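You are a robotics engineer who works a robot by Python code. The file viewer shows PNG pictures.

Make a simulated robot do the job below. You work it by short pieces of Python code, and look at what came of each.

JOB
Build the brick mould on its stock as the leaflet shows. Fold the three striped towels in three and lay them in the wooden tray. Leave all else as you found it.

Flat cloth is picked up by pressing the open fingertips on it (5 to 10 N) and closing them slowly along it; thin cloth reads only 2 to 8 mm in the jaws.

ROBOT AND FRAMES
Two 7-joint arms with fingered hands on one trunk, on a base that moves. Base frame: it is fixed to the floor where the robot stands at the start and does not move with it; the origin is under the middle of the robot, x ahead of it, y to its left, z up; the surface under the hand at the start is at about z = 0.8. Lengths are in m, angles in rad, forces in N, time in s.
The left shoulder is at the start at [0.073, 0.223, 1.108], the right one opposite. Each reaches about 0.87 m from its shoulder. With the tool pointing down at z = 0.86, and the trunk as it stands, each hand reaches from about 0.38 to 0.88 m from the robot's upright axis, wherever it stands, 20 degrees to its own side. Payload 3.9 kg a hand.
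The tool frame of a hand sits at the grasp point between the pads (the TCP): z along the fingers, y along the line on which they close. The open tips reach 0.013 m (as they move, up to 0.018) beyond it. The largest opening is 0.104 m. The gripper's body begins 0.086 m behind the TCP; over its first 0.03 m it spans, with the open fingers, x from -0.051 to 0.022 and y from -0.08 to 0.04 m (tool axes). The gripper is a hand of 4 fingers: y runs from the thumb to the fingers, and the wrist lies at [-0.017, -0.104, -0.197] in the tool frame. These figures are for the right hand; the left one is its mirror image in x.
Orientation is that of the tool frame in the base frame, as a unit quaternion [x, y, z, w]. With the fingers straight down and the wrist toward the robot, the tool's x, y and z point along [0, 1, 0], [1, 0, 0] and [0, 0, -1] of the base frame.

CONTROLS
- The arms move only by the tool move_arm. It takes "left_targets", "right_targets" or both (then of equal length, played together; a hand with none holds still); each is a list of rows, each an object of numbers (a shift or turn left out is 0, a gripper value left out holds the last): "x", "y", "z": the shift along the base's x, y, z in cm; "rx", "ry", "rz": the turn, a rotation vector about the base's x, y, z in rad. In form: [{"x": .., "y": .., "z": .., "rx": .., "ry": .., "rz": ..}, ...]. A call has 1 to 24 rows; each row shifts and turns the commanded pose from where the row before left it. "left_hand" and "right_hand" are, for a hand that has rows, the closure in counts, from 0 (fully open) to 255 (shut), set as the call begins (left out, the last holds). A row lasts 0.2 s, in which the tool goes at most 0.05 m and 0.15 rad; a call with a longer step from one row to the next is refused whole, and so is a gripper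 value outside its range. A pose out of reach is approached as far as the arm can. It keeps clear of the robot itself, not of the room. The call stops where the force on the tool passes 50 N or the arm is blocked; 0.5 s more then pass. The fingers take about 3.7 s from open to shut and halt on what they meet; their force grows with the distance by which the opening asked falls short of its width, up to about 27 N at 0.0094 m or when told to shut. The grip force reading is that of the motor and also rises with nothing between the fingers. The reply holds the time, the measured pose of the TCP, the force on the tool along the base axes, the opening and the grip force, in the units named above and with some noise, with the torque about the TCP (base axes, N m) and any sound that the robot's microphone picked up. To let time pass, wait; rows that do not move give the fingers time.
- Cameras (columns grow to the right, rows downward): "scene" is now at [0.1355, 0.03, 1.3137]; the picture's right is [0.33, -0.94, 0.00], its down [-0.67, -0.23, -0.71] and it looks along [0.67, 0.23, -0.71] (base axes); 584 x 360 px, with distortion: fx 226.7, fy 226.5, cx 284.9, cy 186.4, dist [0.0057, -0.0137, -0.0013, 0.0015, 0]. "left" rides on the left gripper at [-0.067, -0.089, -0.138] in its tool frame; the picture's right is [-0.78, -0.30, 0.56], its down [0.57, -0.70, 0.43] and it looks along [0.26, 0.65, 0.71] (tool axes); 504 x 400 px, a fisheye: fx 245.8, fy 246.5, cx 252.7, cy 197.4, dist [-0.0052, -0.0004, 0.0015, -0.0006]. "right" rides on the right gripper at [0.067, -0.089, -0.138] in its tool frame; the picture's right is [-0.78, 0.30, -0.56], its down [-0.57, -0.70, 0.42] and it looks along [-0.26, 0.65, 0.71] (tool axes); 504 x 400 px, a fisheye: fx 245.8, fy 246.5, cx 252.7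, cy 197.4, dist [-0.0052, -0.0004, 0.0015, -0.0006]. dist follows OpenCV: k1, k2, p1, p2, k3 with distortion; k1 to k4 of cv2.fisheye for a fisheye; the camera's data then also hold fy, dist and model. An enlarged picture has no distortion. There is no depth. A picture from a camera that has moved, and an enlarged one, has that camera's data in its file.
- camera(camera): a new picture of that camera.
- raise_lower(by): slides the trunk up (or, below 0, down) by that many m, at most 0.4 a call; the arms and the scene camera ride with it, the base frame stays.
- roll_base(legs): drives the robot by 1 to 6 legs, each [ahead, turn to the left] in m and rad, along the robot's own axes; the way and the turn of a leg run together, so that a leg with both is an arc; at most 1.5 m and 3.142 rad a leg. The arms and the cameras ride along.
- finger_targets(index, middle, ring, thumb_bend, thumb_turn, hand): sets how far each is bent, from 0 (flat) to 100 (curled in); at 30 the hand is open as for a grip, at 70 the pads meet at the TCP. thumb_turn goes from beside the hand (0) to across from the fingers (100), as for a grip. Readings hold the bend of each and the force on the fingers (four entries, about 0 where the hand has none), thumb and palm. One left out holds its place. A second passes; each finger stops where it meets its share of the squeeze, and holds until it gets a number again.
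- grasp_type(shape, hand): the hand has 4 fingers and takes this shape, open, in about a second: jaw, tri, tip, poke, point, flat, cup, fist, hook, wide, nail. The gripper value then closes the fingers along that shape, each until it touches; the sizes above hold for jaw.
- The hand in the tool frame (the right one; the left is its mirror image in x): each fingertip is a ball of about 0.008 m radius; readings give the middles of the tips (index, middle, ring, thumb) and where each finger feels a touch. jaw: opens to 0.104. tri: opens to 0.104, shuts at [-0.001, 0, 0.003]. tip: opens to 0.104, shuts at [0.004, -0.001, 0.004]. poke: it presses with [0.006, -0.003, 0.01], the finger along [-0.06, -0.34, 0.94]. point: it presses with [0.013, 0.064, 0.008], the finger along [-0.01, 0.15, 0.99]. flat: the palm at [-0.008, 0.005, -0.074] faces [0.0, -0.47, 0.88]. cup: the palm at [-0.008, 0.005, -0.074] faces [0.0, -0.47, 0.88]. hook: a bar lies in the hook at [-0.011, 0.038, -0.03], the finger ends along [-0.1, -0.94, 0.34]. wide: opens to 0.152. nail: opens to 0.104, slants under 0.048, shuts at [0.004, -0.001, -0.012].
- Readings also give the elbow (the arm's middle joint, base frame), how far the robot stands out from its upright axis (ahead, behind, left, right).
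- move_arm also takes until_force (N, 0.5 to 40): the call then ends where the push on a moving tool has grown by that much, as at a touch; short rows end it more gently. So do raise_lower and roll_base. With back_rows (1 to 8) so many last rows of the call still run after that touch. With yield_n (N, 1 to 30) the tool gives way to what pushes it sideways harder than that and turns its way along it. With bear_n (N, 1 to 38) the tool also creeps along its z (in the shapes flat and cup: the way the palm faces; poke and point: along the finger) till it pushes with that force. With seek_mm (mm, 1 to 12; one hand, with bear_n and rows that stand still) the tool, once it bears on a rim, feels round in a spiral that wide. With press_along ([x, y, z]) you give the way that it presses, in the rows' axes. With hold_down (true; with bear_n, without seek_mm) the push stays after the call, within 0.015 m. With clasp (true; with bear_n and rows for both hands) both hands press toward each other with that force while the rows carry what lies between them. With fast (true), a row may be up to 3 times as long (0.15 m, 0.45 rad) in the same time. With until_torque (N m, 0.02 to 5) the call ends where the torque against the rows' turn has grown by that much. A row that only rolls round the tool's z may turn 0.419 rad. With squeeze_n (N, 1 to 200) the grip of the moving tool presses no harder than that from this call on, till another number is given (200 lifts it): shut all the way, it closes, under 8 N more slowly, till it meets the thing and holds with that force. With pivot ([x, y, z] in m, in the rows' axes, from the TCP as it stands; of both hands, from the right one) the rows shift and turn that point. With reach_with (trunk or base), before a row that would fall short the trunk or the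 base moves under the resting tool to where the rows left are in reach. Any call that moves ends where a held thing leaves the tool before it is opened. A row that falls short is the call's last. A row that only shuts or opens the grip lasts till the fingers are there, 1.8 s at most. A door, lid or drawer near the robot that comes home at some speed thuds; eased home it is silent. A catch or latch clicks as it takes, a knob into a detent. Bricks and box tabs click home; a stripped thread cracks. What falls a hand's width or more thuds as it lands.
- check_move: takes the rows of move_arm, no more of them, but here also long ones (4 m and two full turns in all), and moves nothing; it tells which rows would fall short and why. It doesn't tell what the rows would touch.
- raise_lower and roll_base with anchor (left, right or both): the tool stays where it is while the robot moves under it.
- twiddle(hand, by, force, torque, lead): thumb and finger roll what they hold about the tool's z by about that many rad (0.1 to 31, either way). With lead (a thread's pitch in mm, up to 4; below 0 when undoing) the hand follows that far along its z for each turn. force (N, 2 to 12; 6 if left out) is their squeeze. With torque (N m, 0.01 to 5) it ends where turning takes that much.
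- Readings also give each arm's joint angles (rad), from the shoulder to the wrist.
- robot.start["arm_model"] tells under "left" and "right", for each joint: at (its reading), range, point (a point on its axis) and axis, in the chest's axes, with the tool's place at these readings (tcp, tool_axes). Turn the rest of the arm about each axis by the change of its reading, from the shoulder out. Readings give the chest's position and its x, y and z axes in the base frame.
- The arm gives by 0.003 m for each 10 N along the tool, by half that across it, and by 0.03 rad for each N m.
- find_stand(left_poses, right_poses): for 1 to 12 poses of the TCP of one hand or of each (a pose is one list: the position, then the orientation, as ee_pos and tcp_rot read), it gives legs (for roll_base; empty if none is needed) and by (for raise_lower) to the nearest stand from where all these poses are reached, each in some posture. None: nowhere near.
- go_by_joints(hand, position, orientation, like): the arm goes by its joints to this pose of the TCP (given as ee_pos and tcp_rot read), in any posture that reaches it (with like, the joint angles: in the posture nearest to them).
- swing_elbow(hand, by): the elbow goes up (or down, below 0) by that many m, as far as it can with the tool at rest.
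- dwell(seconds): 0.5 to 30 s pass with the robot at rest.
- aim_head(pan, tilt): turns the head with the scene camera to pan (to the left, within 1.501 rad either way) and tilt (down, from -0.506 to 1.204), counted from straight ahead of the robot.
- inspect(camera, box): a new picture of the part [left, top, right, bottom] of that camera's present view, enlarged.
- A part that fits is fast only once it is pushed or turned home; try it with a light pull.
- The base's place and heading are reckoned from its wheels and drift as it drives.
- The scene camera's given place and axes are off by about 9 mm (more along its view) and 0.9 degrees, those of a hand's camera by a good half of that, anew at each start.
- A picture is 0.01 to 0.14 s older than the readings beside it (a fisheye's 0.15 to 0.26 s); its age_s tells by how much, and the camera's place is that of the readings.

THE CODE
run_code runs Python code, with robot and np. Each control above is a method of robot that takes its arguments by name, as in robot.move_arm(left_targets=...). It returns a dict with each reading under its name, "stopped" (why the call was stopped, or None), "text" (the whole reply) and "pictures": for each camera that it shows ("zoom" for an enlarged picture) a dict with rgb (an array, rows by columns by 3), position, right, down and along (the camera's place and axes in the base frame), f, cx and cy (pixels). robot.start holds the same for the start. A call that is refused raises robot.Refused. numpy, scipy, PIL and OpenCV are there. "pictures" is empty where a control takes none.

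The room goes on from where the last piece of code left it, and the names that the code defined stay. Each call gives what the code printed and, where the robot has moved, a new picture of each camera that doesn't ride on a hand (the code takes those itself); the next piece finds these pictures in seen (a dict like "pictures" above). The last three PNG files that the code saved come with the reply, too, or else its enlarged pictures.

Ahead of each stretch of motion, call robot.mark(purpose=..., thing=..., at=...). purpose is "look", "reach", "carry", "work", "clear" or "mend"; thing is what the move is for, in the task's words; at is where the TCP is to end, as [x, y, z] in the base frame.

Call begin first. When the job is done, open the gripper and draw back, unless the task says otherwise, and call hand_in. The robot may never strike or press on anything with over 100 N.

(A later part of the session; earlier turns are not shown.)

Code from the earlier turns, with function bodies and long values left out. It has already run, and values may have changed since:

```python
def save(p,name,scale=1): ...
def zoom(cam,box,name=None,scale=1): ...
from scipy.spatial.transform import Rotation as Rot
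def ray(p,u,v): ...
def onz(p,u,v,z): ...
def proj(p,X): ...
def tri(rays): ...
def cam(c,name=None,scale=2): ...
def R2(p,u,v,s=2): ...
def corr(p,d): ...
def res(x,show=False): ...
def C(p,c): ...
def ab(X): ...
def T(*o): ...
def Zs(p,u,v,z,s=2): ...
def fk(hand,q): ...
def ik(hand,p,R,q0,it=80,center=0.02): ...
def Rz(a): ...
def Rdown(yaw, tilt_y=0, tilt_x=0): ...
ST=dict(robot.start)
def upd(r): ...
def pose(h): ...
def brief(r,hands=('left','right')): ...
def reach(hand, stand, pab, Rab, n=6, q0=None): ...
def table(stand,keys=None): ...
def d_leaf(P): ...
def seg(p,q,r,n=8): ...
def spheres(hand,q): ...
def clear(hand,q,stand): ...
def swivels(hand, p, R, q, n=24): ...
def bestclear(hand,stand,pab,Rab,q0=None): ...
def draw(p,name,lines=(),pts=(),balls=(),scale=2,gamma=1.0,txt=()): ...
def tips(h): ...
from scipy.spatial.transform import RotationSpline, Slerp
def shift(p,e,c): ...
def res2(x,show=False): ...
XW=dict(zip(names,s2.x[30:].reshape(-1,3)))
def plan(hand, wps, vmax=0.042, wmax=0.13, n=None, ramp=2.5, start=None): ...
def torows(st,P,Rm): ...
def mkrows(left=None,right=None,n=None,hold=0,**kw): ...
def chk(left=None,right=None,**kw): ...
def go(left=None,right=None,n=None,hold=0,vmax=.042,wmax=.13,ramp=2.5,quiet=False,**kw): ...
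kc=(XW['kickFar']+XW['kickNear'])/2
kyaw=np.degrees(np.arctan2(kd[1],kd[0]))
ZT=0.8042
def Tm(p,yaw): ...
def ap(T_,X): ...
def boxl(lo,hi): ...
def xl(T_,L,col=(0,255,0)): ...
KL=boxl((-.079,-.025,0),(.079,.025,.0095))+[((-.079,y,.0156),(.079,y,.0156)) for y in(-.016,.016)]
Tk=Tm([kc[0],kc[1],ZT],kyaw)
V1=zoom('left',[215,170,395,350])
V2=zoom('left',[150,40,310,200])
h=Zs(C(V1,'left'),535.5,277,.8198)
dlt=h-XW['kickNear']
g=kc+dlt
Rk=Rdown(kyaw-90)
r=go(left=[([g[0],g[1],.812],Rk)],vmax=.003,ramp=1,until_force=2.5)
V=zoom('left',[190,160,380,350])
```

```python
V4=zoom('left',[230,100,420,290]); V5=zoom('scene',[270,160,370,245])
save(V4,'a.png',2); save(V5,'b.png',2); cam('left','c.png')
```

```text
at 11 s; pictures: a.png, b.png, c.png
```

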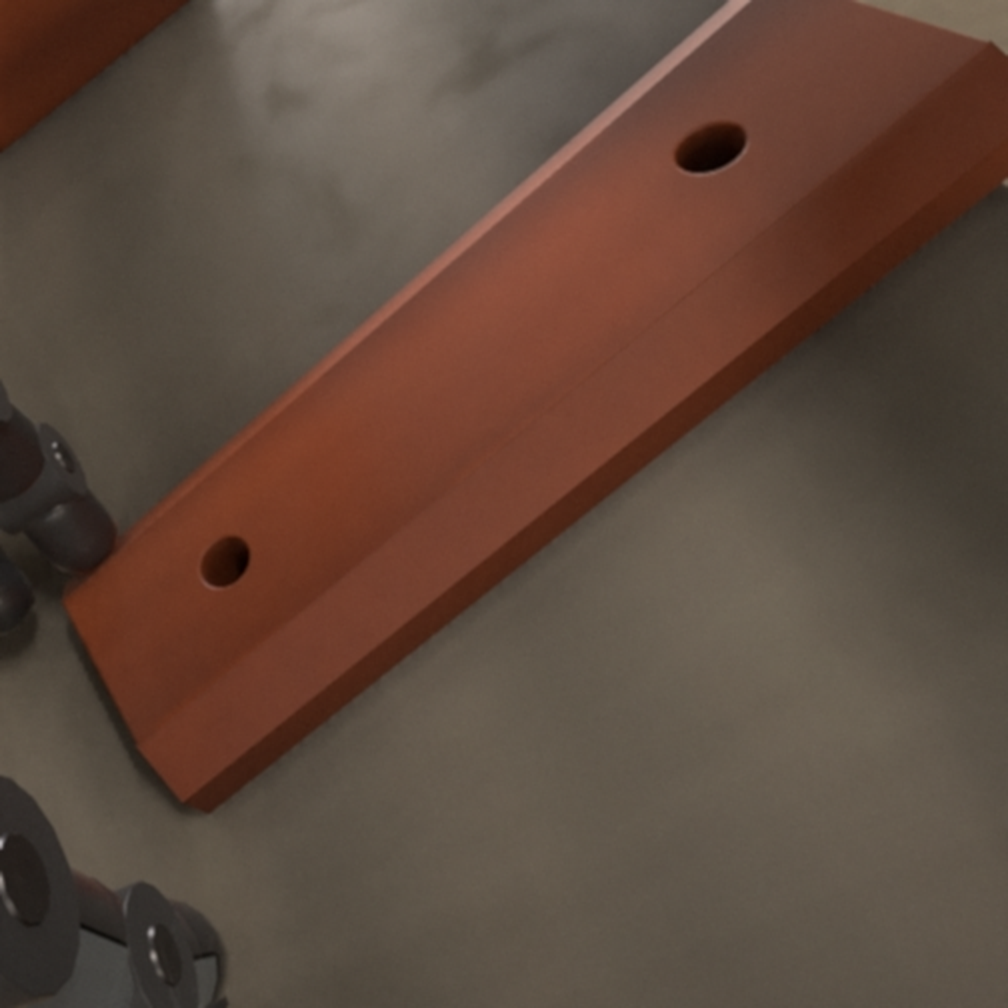

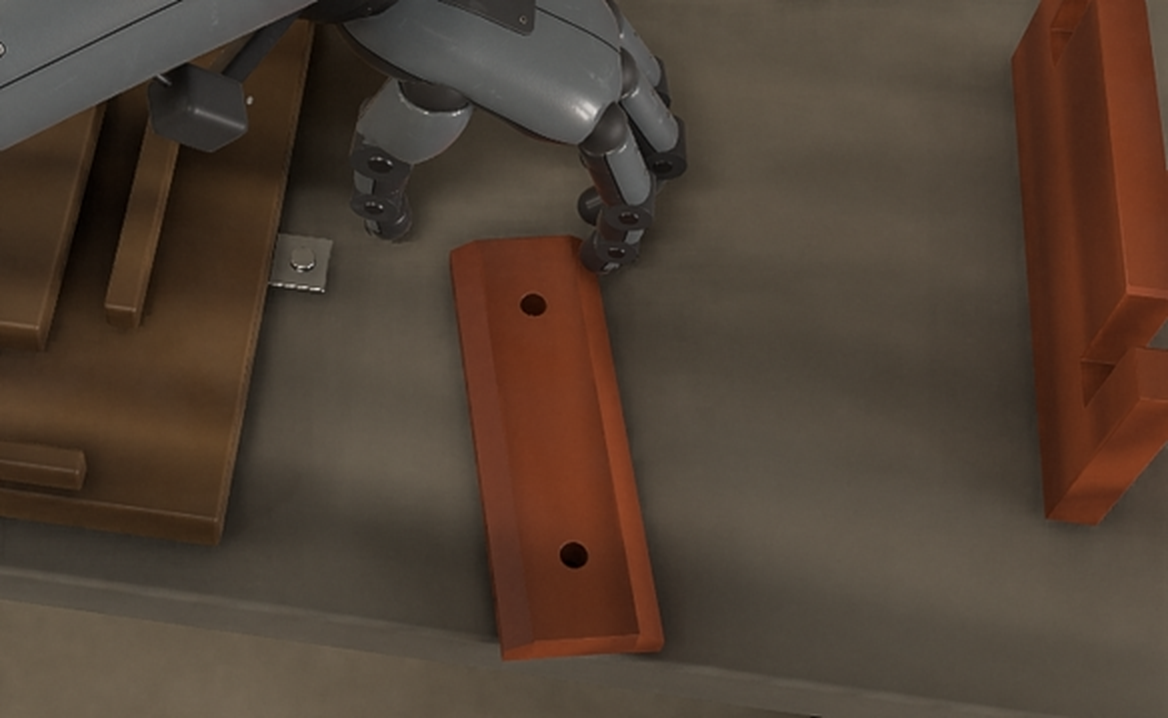

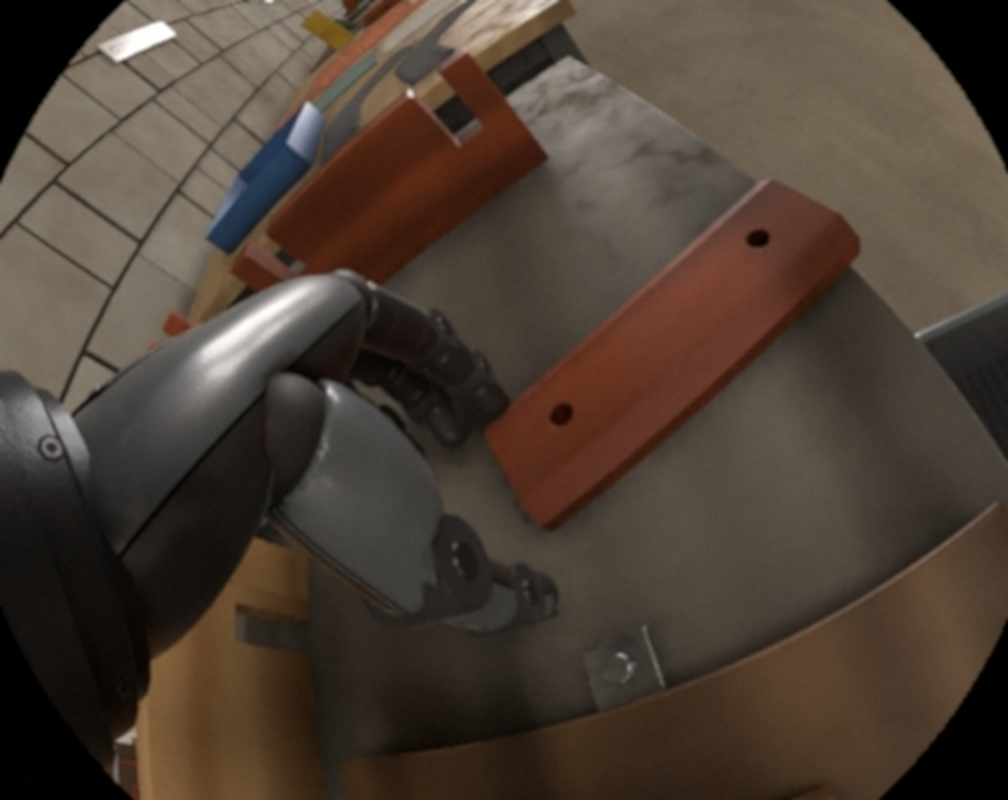

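```python
a4,a5=C(V4,'left'),C(V5,'scene')
for nm,o in dict(far=((a4,225.5,562),(a5,533,304.5)),near=((a4,710.5,147.5),(a5,573.5,554.5)),farL=((a4,184,801),(a5,451,253)),farLtop=((a4,139,749),(a5,477,240)),nearLtop=((a4,989,42),(a5,534,642))).items():
    X,e=tri([R2(*q) for q in o]); print(nm,X,ab(X),np.round(e,4))
X,e=tri([R2(C(V,'left'),582,832),R2(a5,302,258)]); print('screw',X,e,XW['screw'])
print(ST['left_force'],ST['left_finger forces'])
```

```text
far [0.4973 0.0623 0.8236] [ 0.4997 -0.039   0.8236] [0.0007 0.0007]
near [0.4095 0.0222 0.8218] [ 0.4056 -0.0606  0.8218] [0.0001 0.0001]
farL [0.5121 0.0975 0.818 ] [ 0.5212 -0.0074  0.818 ] [0.0004 0.0004]
farLtop [0.5167 0.0895 0.8237] [ 0.5242 -0.0162  0.8237] [0.0009 0.0009]
nearLtop [0.3759 0.0257 0.821 ] [ 0.3734 -0.0504  0.821 ] [0.0003 0.0003]
screw [0.489  0.1477 0.8222] [0.00042195576167286444, 0.00042195576167270777] [0.4968 0.15   0.8109]
[0.0, -0.2, 0.6] [0.9, 0.0, 0.0, 0.0, 0.1, 0.0]
at 11 s; pictures: none, as the robot has not moved
```

```python
for nm,p,f,n_ in(('left',a4,(225.5,562),(710.5,147.5)),('scene',a5,(533,304.5),(573.5,554.5))):
    F=Zs(p,*f,.8198);N=Zs(p,*n_,.8198); print(nm,F,N,np.linalg.norm(F-N),np.degrees(np.arctan2(*(F-N)[1::-1])))
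print('screw',Zs(C(V,'left'),582,832,.8109),Zs(a5,302,258,.8109),Zs(C(V1,'left'),592,773,.8109),XW['screw'])
F=Zs(a4,225.5,562,.8198);N=Zs(a4,710.5,147.5,.8198); kc=(F+N)/2; kyaw=np.degrees(np.arctan2(*(F-N)[1::-1]))
draw(a4,'a.png',lines=xl(Tm([kc[0],kc[1],ZT],kyaw),KL),pts=[F,N])
```

```text
left [0.4983 0.0602 0.8198] [0.409  0.0204 0.8198] 0.09771346352481425 23.995941410479784
scene [0.5005 0.0624 0.8198] [0.4106 0.0221 0.8198] 0.09856517658304507 24.158331670962713
screw [0.4937 0.1474 0.8109] [0.4954 0.1504 0.8109] [0.4948 0.1472 0.8109] [0.4968 0.15   0.8109]
at 11 s; pictures: a.png
```

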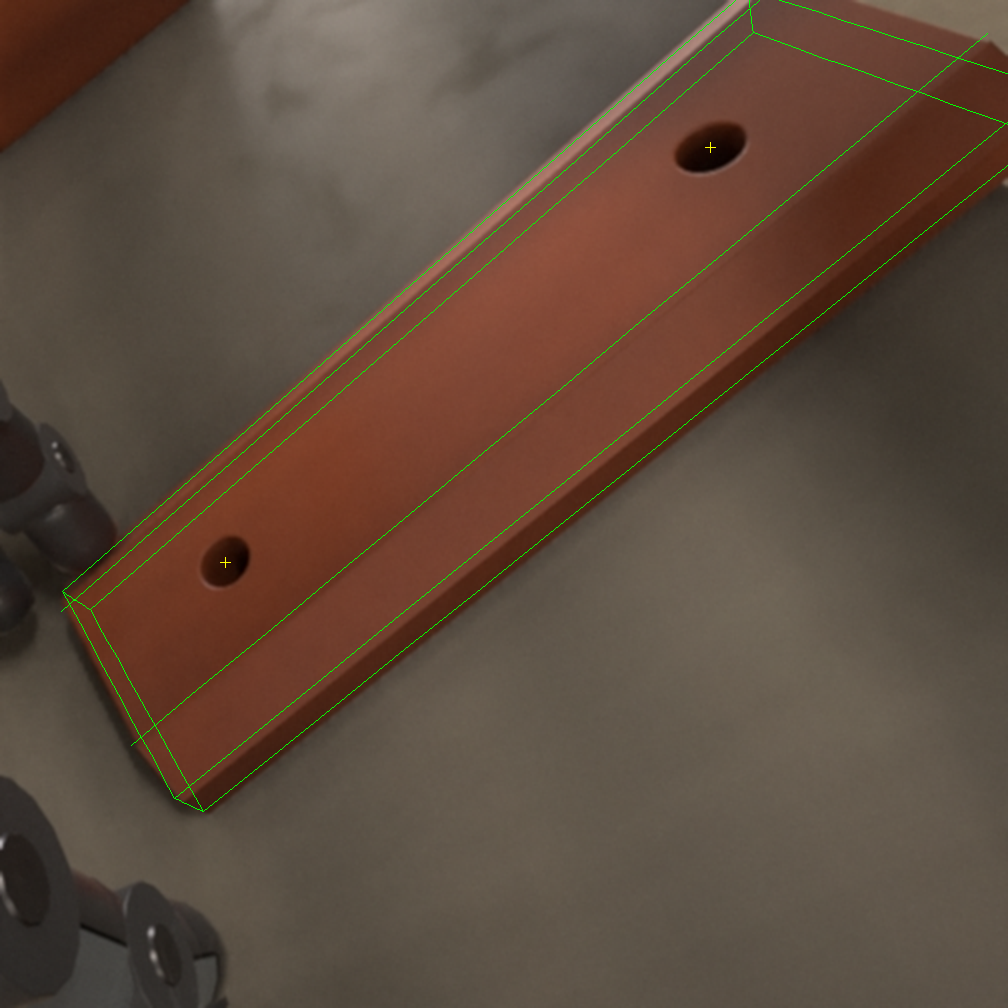

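```python
robot.mark(purpose='mend',thing='red plate (frog), which has shifted',at=[float(kc[0]),float(kc[1]),.817])
x,Rc=pose('left'); Rk=Rdown(kyaw-90)
r=go(left=[(x+[-.004,-.002,.018],Rc),([kc[0]+.012,kc[1]+.006,.845],Rk),([kc[0],kc[1],.826],Rk)],left_hand=75,vmax=.02,hold=1)
V=zoom('left',[190,140,400,350]); draw(C(V,'left'),'a.png',lines=xl(Tm([kc[0],kc[1],ZT],kyaw),KL),balls=[(t,.0075) for t in tips('left')],gamma=.8)
```

```text
t 13.1 stopped: None
  left pos [0.453, 0.0412, 0.8256] F [0.0, 0.0, 0.1] M [0.01, 0.01, -0.01] open 0.0751 grip 0.0 ff [0.1, 0.0, 0.0, 0.0, 0.0, 0.0]
  > left joints allow a turn about the tool's z of: [3.491, -1.745]
at 13 s; pictures: scene, a.png
```

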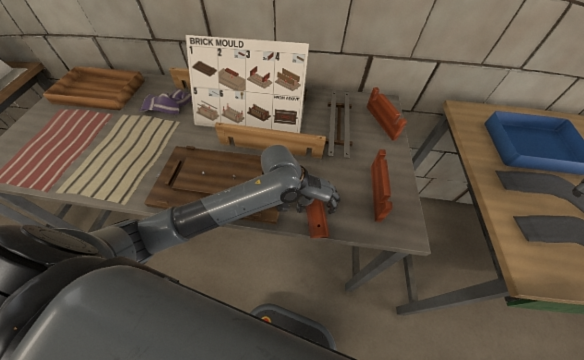

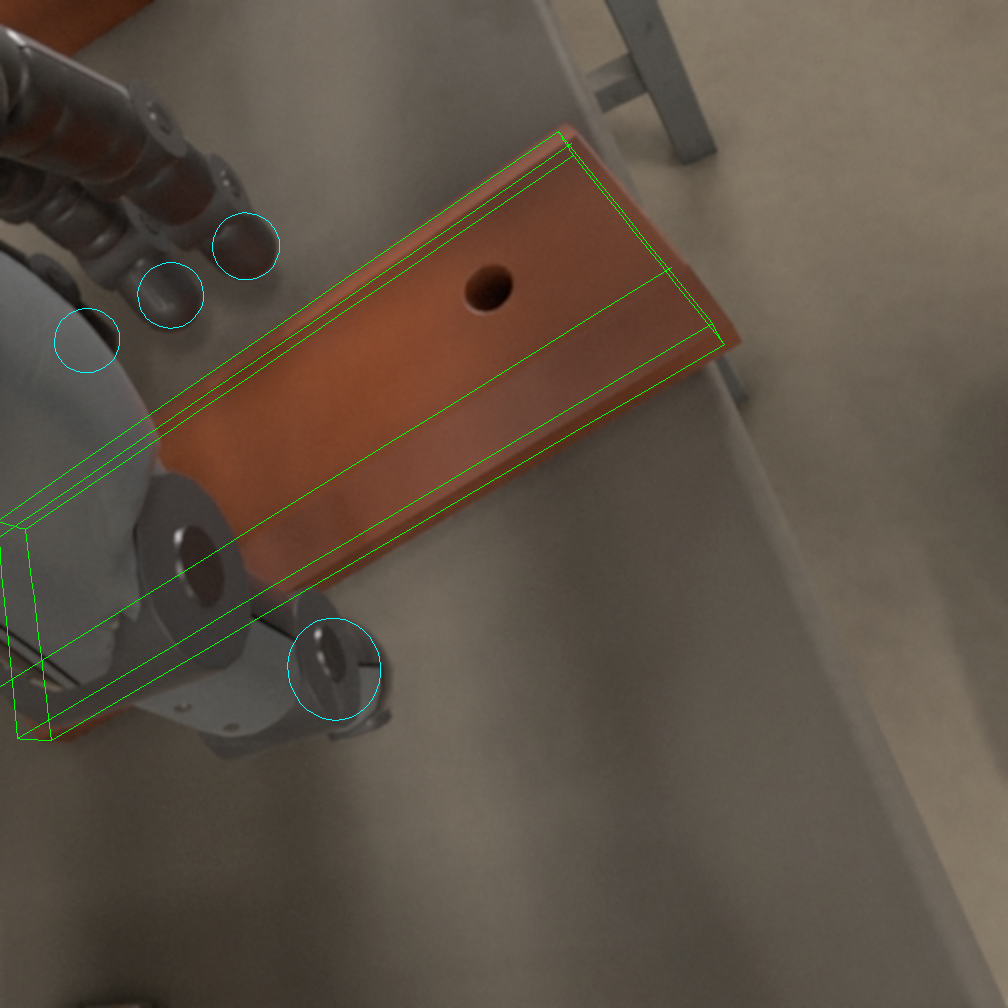

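```python
robot.mark(purpose='reach',thing='red plate (frog) of the brick mould',at=[float(kc[0]),float(kc[1]),.816])
r=go(left=[([kc[0]-.001,kc[1],.811],Rk)],vmax=.003,ramp=1,until_force=2.0)
print(ST['left_fingertips'])
if r['stopped']:
    r=upd(robot.move_arm(left_targets=[dict(z=0.06)]+[dict(z=0.)]*5,left_hand=255,squeeze_n=15)); brief(r,['left']); print(ST['left_fingertips'])
V=zoom('left',[190,140,400,350]); draw(C(V,'left'),'a.png',lines=xl(Tm([kc[0],kc[1],ZT],kyaw),KL),balls=[(t,.0075) for t in tips('left')],gamma=.8)
```

```text
t 15.1 stopped: stopped in row 6 (left hand): the force on the tool changed by as much as was asked; the commanded pose now lies on the row's line, as far along as the tool got
  left pos [0.4536, 0.0396, 0.8125] F [0.0, 0.3, 0.6] M [-0.03, -0.01, 0.0] open 0.0751 grip 0.0 ff [0.0, 0.6, 0.0, 0.1, 0.1, 0.0]
  > left_touch: [-, [0.0072, 0.0444, 0.013], -, -]
  > left joints allow a turn about the tool's z of: [3.491, -1.745]
  > stopped in row 6 (left hand): the force on the tool changed by as much as was asked; the commanded pose now lies on the row's line, as far along as the tool got
[[-0.0108, 0.0438, 0.0043], [0.0106, 0.0444, 0.0034], [0.0336, 0.0453, 0.0001], [0.0004, -0.0449, 0.0033]]
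t 17.8 stopped: None
  left pos [0.4534, 0.0405, 0.8138] F [0.2, -0.2, 1.5] M [0.0, -0.04, 0.02] open 0.0466 grip 14.7 ff [9.6, 2.6, 1.7, 0.1, 12.8, 0.1]
  > left_mean force: [0.04, -0.2, 1.2]
  > left_touch: [[-0.01, 0.0255, 0.0048], [0.0107, 0.0244, 0.0051], [0.0321, 0.0233, 0.005], [0.0001, -0.0291, 0.0042]]
  > right_mean force: [-0.92, 0.65, -1.92]
  > left joints allow a turn about the tool's z of: [3.491, -1.745]
[[-0.01, 0.0297, 0.0035], [0.011, 0.0318, 0.0041], [0.0318, 0.0273, 0.0001], [0.0, -0.0338, 0.0031]]
at 18 s; pictures: scene, a.png
```

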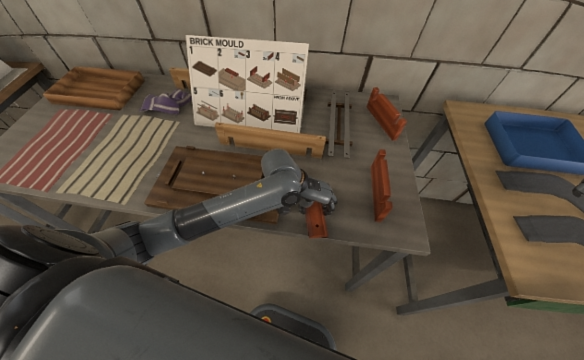

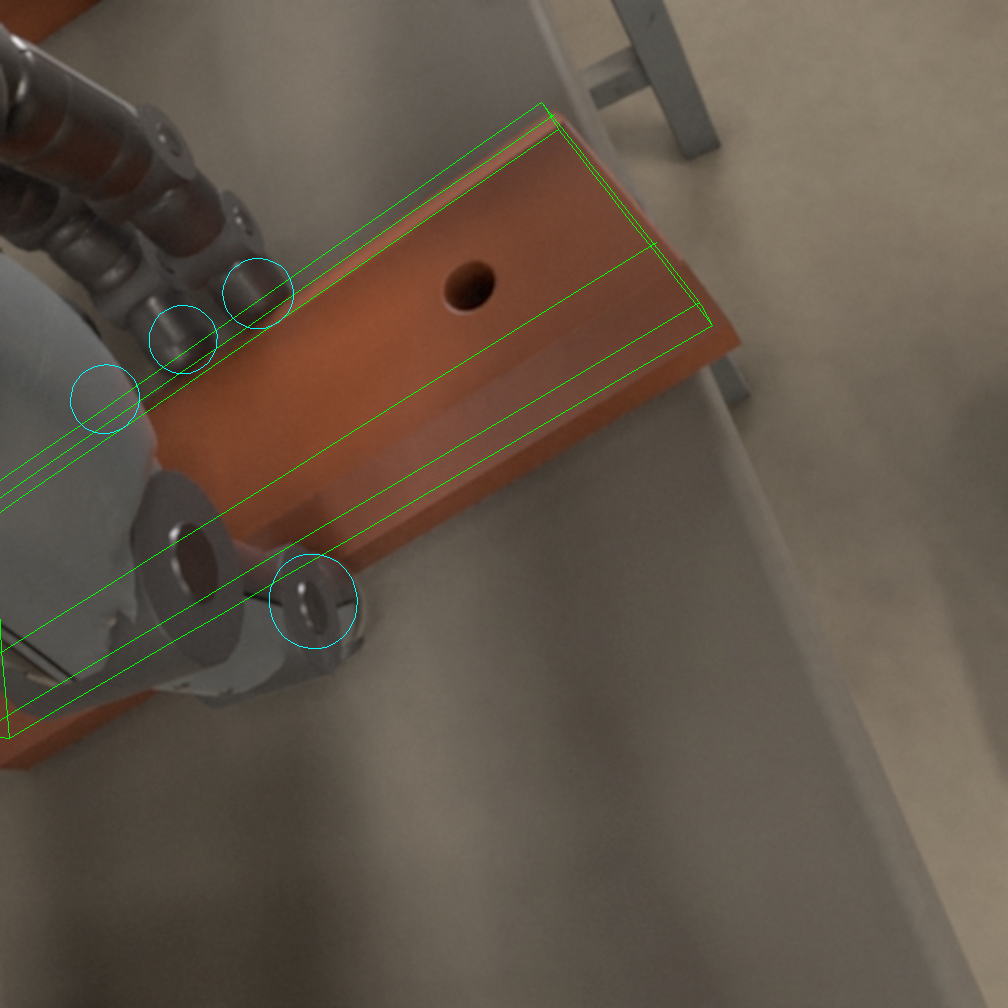

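```python
sc=(XW['dowL']+XW['dowR'])/2; syaw=11.8; print(sc)
robot.mark(purpose='carry',thing='red plate (frog) onto the dowels of the stock',at=[float(sc[0]),float(sc[1]),.853])
x,Rc=pose('left')
Rm=Rot.from_matrix([Rc,Rdown(syaw)]); sl=lambda t:Slerp([0,1],Rm)(t).as_matrix()
wp=[(x+[0.002,0.004,.04],Rc),([sc[0],.15,.895],sl(.3)),([sc[0],sc[1]-.04,.892],sl(.9)),([sc[0],sc[1],.878],sl(1))]
chk(left=wp,vmax=.035)
r=go(left=wp,vmax=.035,hold=2); print(ST['left_joint angles'],ST['left_fingertips'])
cam('left','a.png')
H1=zoom('left',[230,130,450,350],'b.png',2)
H1s=zoom('scene',[140,135,300,235],'c.png',2)
```

```text
[0.4533 0.3597 0.8555]
rows [15]
every row is in reach
left fingertips at the last pose, as now bent (base frame): [[0.484, 0.356, 0.873], [0.481, 0.377, 0.873], [0.473, 0.397, 0.877], [0.419, 0.353, 0.875]]
t 18.9 stopped: stopped in row 4 (left hand): the held thing left the tool; the commanded pose is now the measured one
  left pos [0.4535, 0.0672, 0.8726] F [-0.5, 0.1, 0.1] M [-0.01, -0.07, 0.02] open 0.02 grip 0.1 ff [0.0, 0.0, 0.0, 0.0, 0.1, 0.0]
  > left joints allow a turn about the tool's z of: [3.491, -1.92]
  > stopped in row 4 (left hand): the held thing left the tool; the commanded pose is now the measured one
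[0.178, 0.648, -0.614, 2.197, 0.726, -1.222, -0.108] [[-0.0073, 0.0152, 0.0037], [0.0119, 0.0218, 0.0044], [0.0315, 0.0215, 0.0006], [0.0004, -0.0177, 0.0025]]
at 19 s; pictures: scene, a.png, b.png, c.png
```

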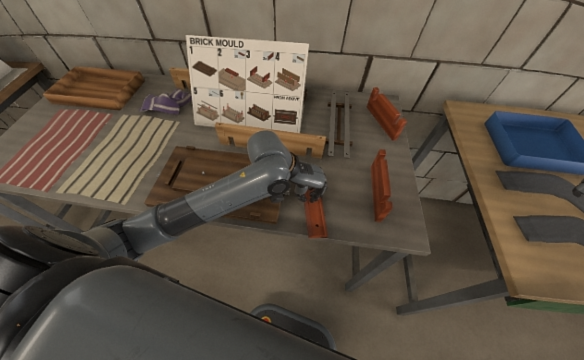

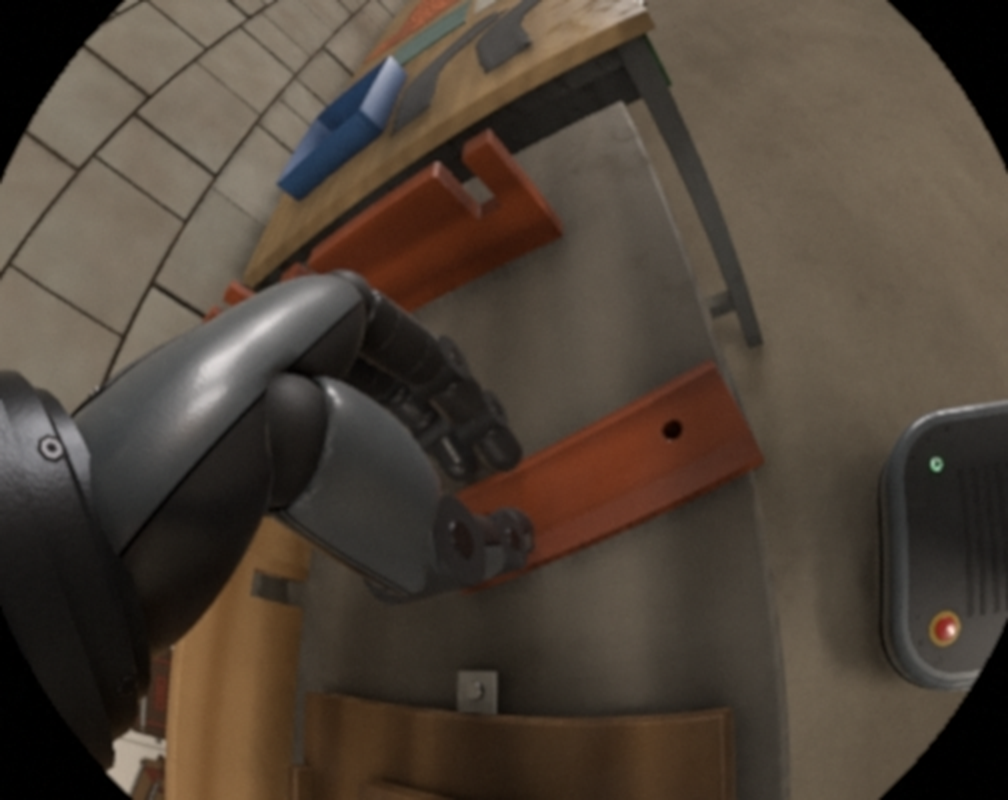

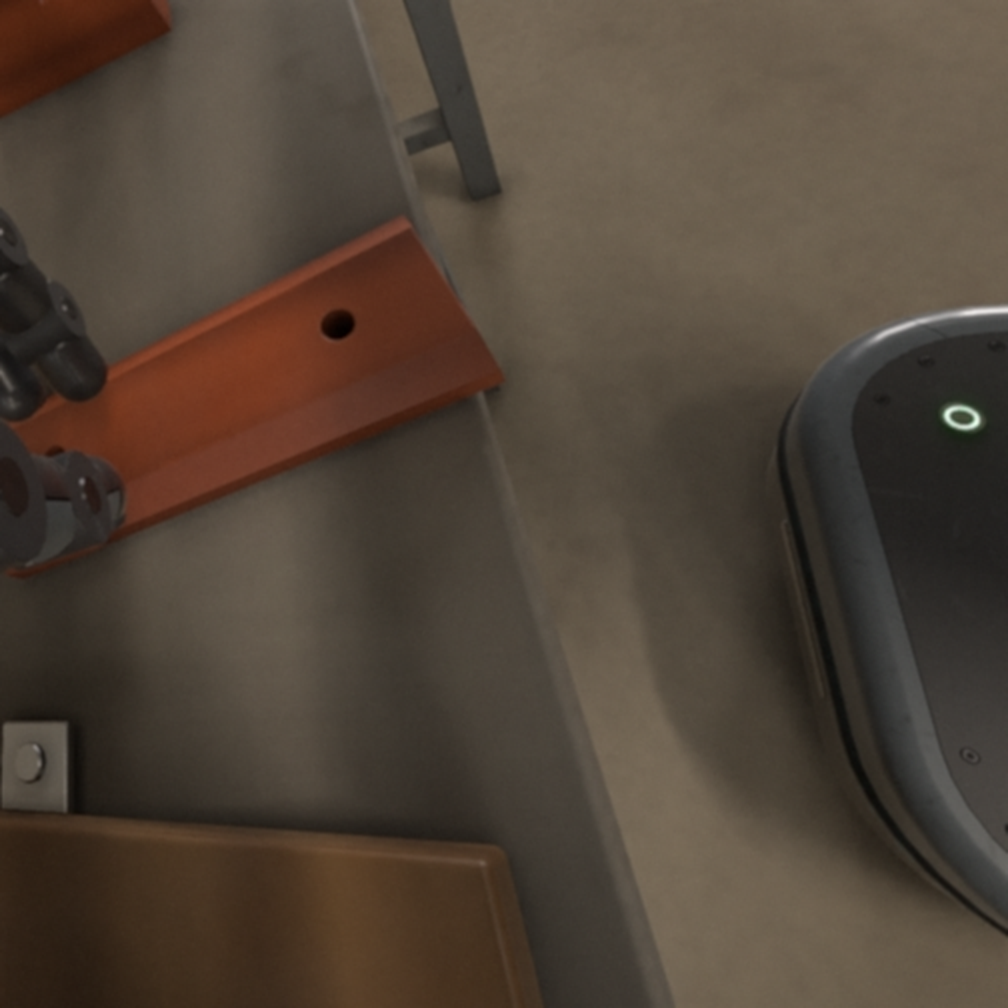

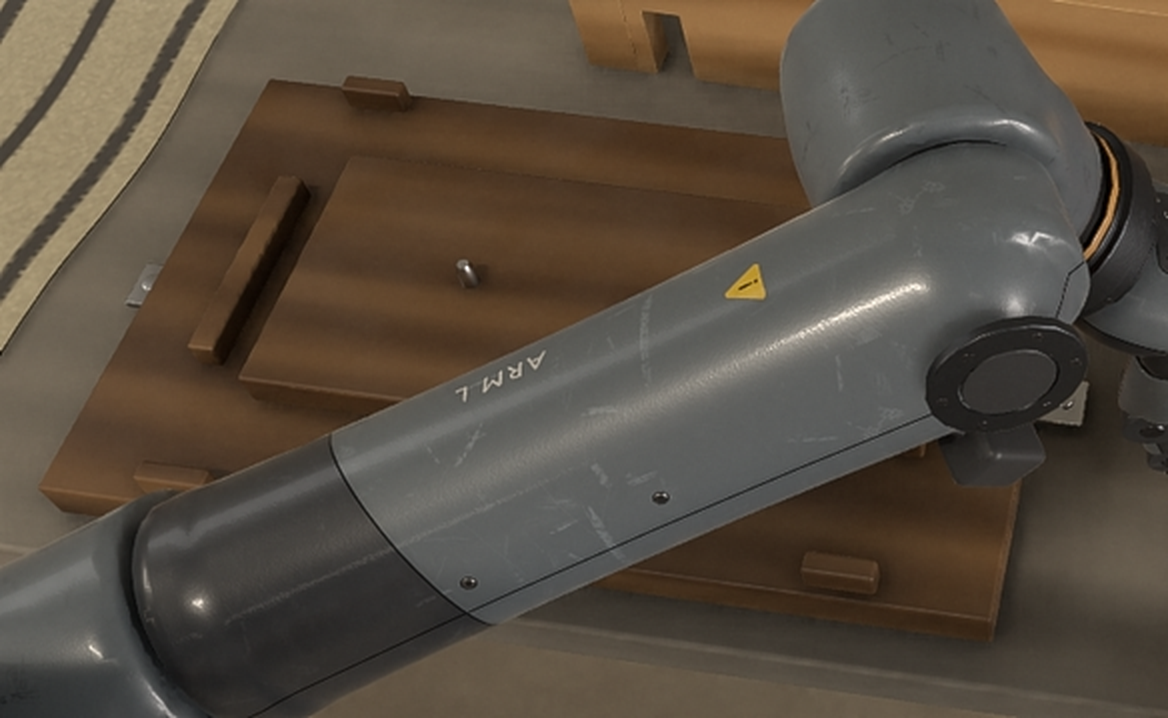

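```python
ZT=0.800
Hl=C(H1,'left')
KL=boxl((-.08,-.026,0),(.08,.026,.008))+[((-.08,y,.016),(.08,y,.016)) for y in(-.016,.016)]
N=Zs(Hl,338,324,.816); e1_=Zs(Hl,503,381,.8); e2_=Zs(Hl,25,576,.8); d=e2_-e1_
kyaw=np.degrees(np.arctan2(d[1],d[0])); d/=np.linalg.norm(d); kc=N+.05*d; print(N,kyaw,kc,np.linalg.norm(e2_-e1_),np.cross(d,e1_-N))
draw(Hl,'a.png',lines=xl(Tm([kc[0],kc[1],ZT],kyaw),KL),pts=[N,N+.1*d])
```

```text
[0.4058 0.0212 0.816 ] 23.76193836608929 [0.4516 0.0414 0.816 ] 0.15834524527937333 [-0.0064  0.0146  0.0268]
at 19 s; pictures: a.png
```

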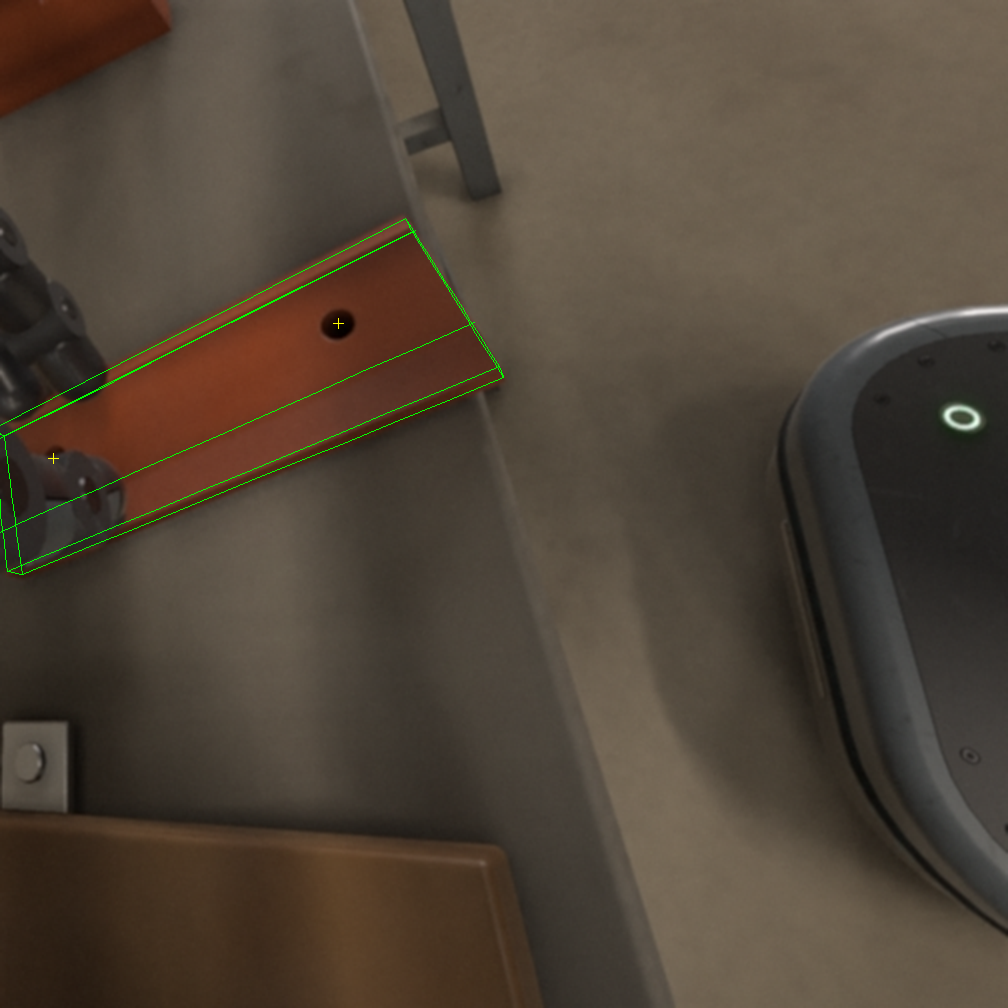

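```python
robot.mark(purpose='mend',thing='red plate (frog), gripped anew lower down',at=[float(kc[0]),float(kc[1]),.812])
r=upd(robot.grasp_type(shape='tri',hand='left')); print(ST['left_fingertips'],ST['left_bend'])
Rk=Rdown(kyaw-90)
r=go(left=[([kc[0],kc[1]+.004,.84],Rk),([kc[0],kc[1],.819],Rk)],left_hand=90,vmax=.015,hold=2); print(ST['left_fingertips'])
if max(ST['left_finger forces'])<.4:
    r=go(left=[([kc[0],kc[1],.809],Rk)],vmax=.003,ramp=1,until_force=3.0); print(ST['left_fingertips'])
    r=upd(robot.move_arm(left_targets=[dict(z=0.)]*6,left_hand=255,squeeze_n=9,bear_n=4)); brief(r,['left']); print(ST['left_fingertips'])
V=zoom('left',[190,140,400,350]); draw(C(V,'left'),'a.png',lines=xl(Tm([kc[0],kc[1],ZT],kyaw),KL),balls=[(t,.0075) for t in tips('left')],gamma=.8)
```

```text
[[-0.0122, 0.0531, 0.0053], [0.0113, 0.0568, 0.0047], [0.0297, -0.0064, -0.0503], [-0.0005, -0.0585, 0.0024]] [33.0, 32.0, 93.0, 35.0, 98.0]
t 22.3 stopped: None
  left pos [0.4517, 0.0418, 0.8194] F [-0.1, -0.3, -0.1] M [0.03, -0.02, 0.01] open 0.0699 grip 0.0 ff [0.0, 0.0, 0.0, 0.0, 0.1, 0.1]
  > left_mean force: [-0.01, -0.07, -0.16]
  > right_mean force: [-0.83, 0.5, -1.83]
  > left joints allow a turn about the tool's z of: [3.491, -1.745]
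[[-0.0104, 0.0408, 0.0033], [0.0113, 0.0419, 0.0044], [0.03, -0.0072, -0.0542], [-0.0001, -0.0423, 0.0032]]
t 23.9 stopped: stopped in row 5 (left hand): the force on the tool changed by as much as was asked; the commanded pose now lies on the row's line, as far along as the tool got
  left pos [0.4516, 0.0412, 0.8128] F [-0.6, 0.8, 1.4] M [0.06, -0.01, 0.02] open 0.0562 grip 7.9 ff [0.0, 0.1, 0.0, 0.0, 1.7, 0.1]
  > left_touch: [-, -, -, [-0.0023, -0.0356, 0.0096]]
  > left joints allow a turn about the tool's z of: [3.491, -1.745]
  > stopped in row 5 (left hand): the force on the tool changed by as much as was asked; the commanded pose now lies on the row's line, as far along as the tool got
[[-0.0101, 0.0357, 0.0035], [0.0109, 0.0373, 0.0041], [0.0302, -0.0069, -0.0572], [-0.0004, -0.0345, 0.0029]]
t 25.8 stopped: None
  left pos [0.4516, 0.0409, 0.8128] F [-0.3, -0.1, 5.1] M [0.05, 0.02, -0.01] open 0.0485 grip 9.6 ff [6.1, 4.8, 0.1, 0.0, 10.9, 0.0]
  > left_mean force: [0.0, -0.59, 4.09]
  > left_touch: [[-0.0103, 0.0274, 0.0053], [0.011, 0.0269, 0.005], -, [-0.0001, -0.0292, 0.0054]]
  > right_mean force: [-0.99, 0.51, -1.91]
  > left joints allow a turn about the tool's z of: [3.491, -1.745]
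[[-0.0102, 0.0318, 0.0036], [0.0112, 0.032, 0.0042], [0.0301, -0.0052, -0.0638], [-0.0004, -0.0345, 0.0029]]
at 26 s; pictures: scene, a.png
```

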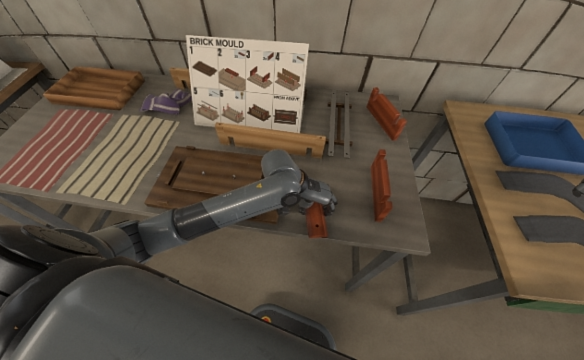

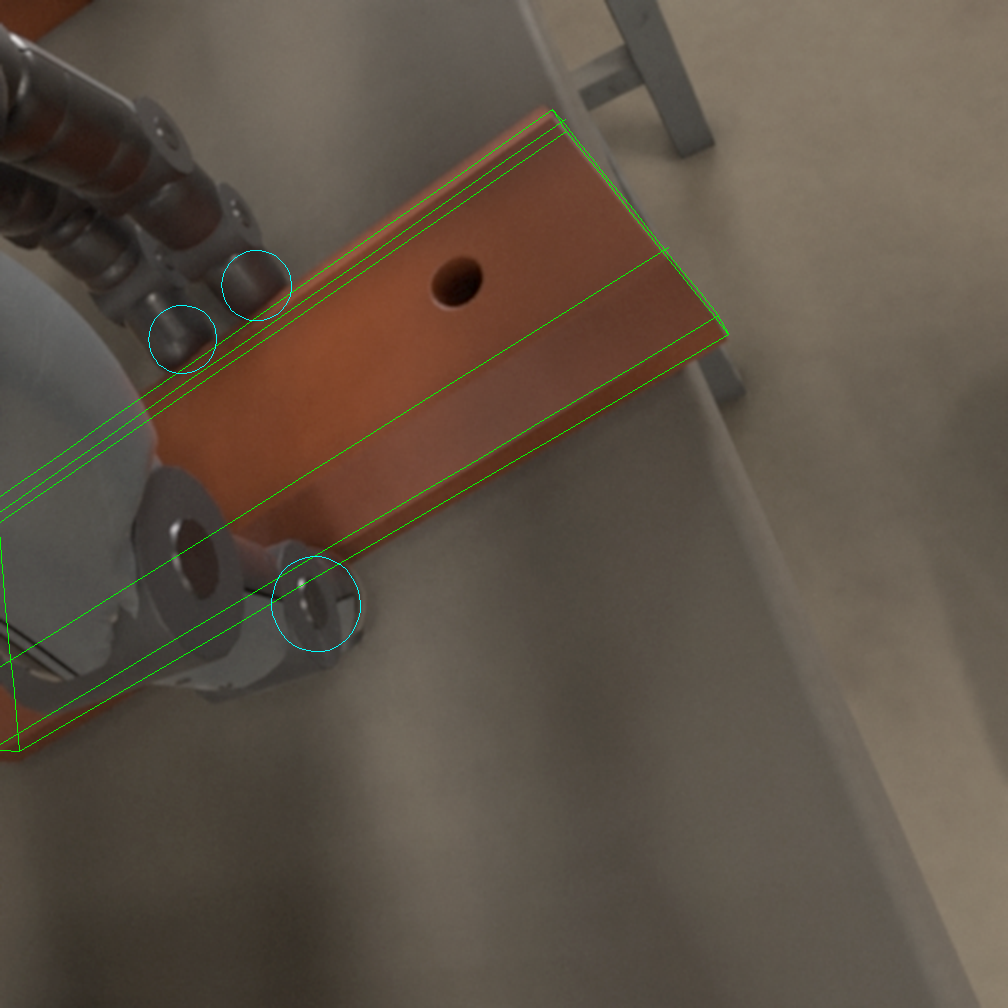

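```python
robot.mark(purpose='carry',thing='red plate (frog) onto the dowels of the stock',at=[float(sc[0]),float(sc[1]),.85])
r=upd(robot.move_arm(left_targets=[dict(z=.2),dict(z=.4),dict(z=.6),dict(z=.8)])); brief(r,['left']); print(ST['left_fingertips'])
V=zoom('left',[190,140,400,350]); draw(C(V,'left'),'a.png',lines=xl(Tm([kc[0],kc[1],pose('left')[0][2]-.0128],kyaw),KL),balls=[(t,.0075) for t in tips('left')],gamma=.8)
```

```text
t 27.0 stopped: stopped in row 4 (left hand): the held thing left the tool; the commanded pose is now the measured one
  left pos [0.451, 0.0414, 0.831] F [-0.3, 0.1, 0.0] M [-0.01, -0.04, 0.01] open 0.0333 grip 0.1 ff [0.0, 0.0, 0.1, 0.0, 0.0, 0.0]
  > left joints allow a turn about the tool's z of: [3.491, -1.92]
  > stopped in row 4 (left hand): the held thing left the tool; the commanded pose is now the measured one
[[-0.0092, 0.0255, 0.0034], [0.011, 0.0251, 0.004], [0.0299, -0.0056, -0.0604], [0.0004, -0.0241, 0.0029]]
at 27 s; pictures: scene, a.png
```

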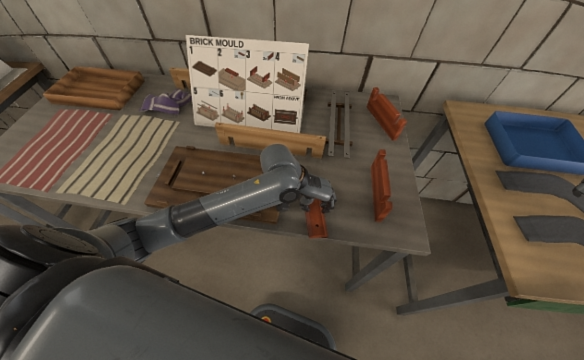

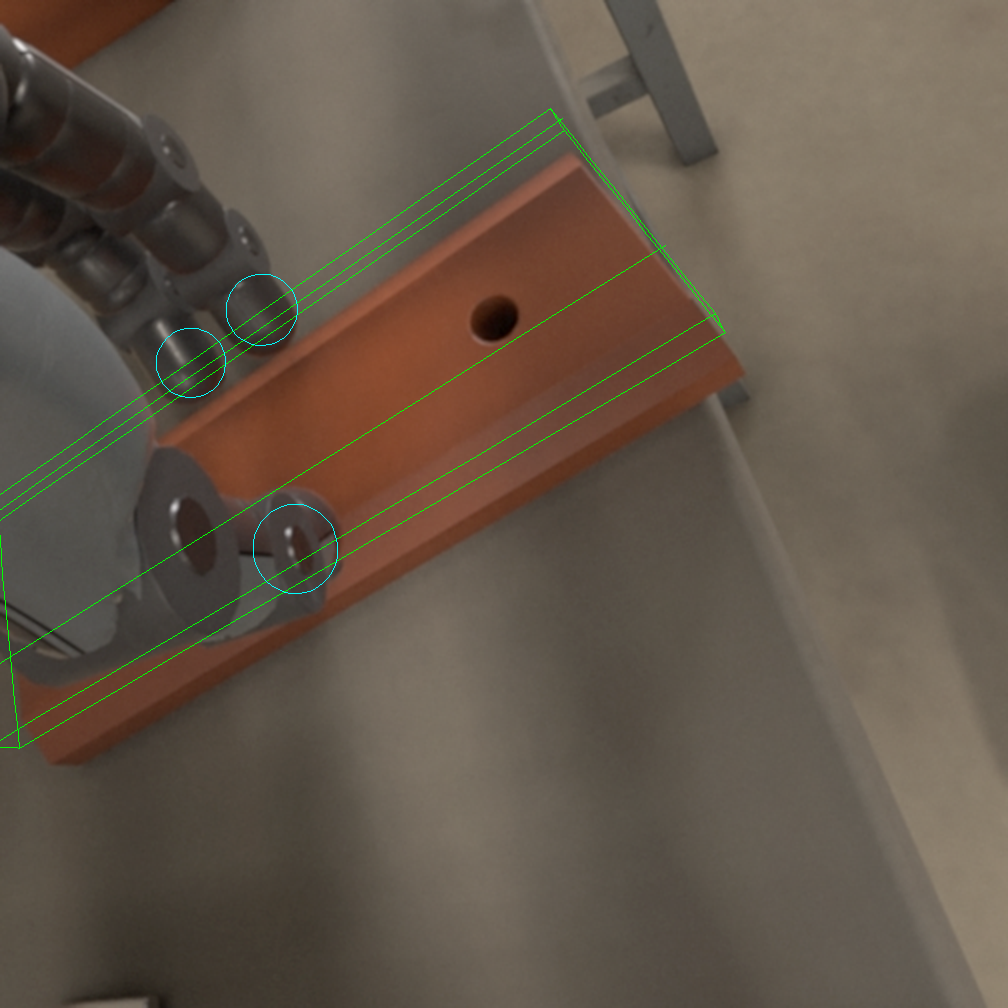

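```python
robot.mark(purpose='mend',thing='red plate (frog), gripped anew with the nails',at=[float(kc[0]),float(kc[1]),.805])
r=go(left=[([kc[0],kc[1],.842],Rk)],vmax=.01,quiet=True)
r=upd(robot.grasp_type(shape='nail',hand='left')); print(ST['left_fingertips'],ST['left_bend'],ST['left_opening'])
r=go(left=[([kc[0],kc[1],.828],Rk)],left_hand=100,vmax=.004,hold=3); print(ST['left_fingertips'],ST['left_bend'])
V=zoom('left',[190,140,400,350]); draw(C(V,'left'),'a.png',lines=xl(Tm([kc[0],kc[1],ZT],kyaw),KL),balls=[(t,.0075) for t in tips('left')],gamma=.8)
zoom('scene',[290,175,350,215],'b.png',2)
```

```text
[[-0.0126, 0.0531, 0.0046], [0.0113, -0.0036, -0.0444], [0.03, -0.0072, -0.054], [-0.0003, -0.058, 0.0014]] [34.0, 92.0, 95.0, 34.0, 98.0] 0.094
t 30.9 stopped: None
  left pos [0.4515, 0.0412, 0.8282] F [0.0, 0.0, 0.1] M [0.0, 0.01, 0.0] open 0.0633 grip 0.1 ff [0.0, 0.0, 0.0, 0.1, 0.1, 0.0]
  > left_mean force: [-0.03, -0.01, 0.06]
  > right_mean force: [-0.96, 0.78, -1.74]
  > left joints allow a turn about the tool's z of: [3.491, -1.92]
[[-0.0103, 0.0372, -0.0016], [0.0114, -0.0044, -0.0459], [0.03, -0.0072, -0.054], [-0.0009, -0.0414, -0.0033]] [49.0, 93.0, 95.0, 40.0, 99.0]
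at 31 s; pictures: scene, a.png, b.png
```

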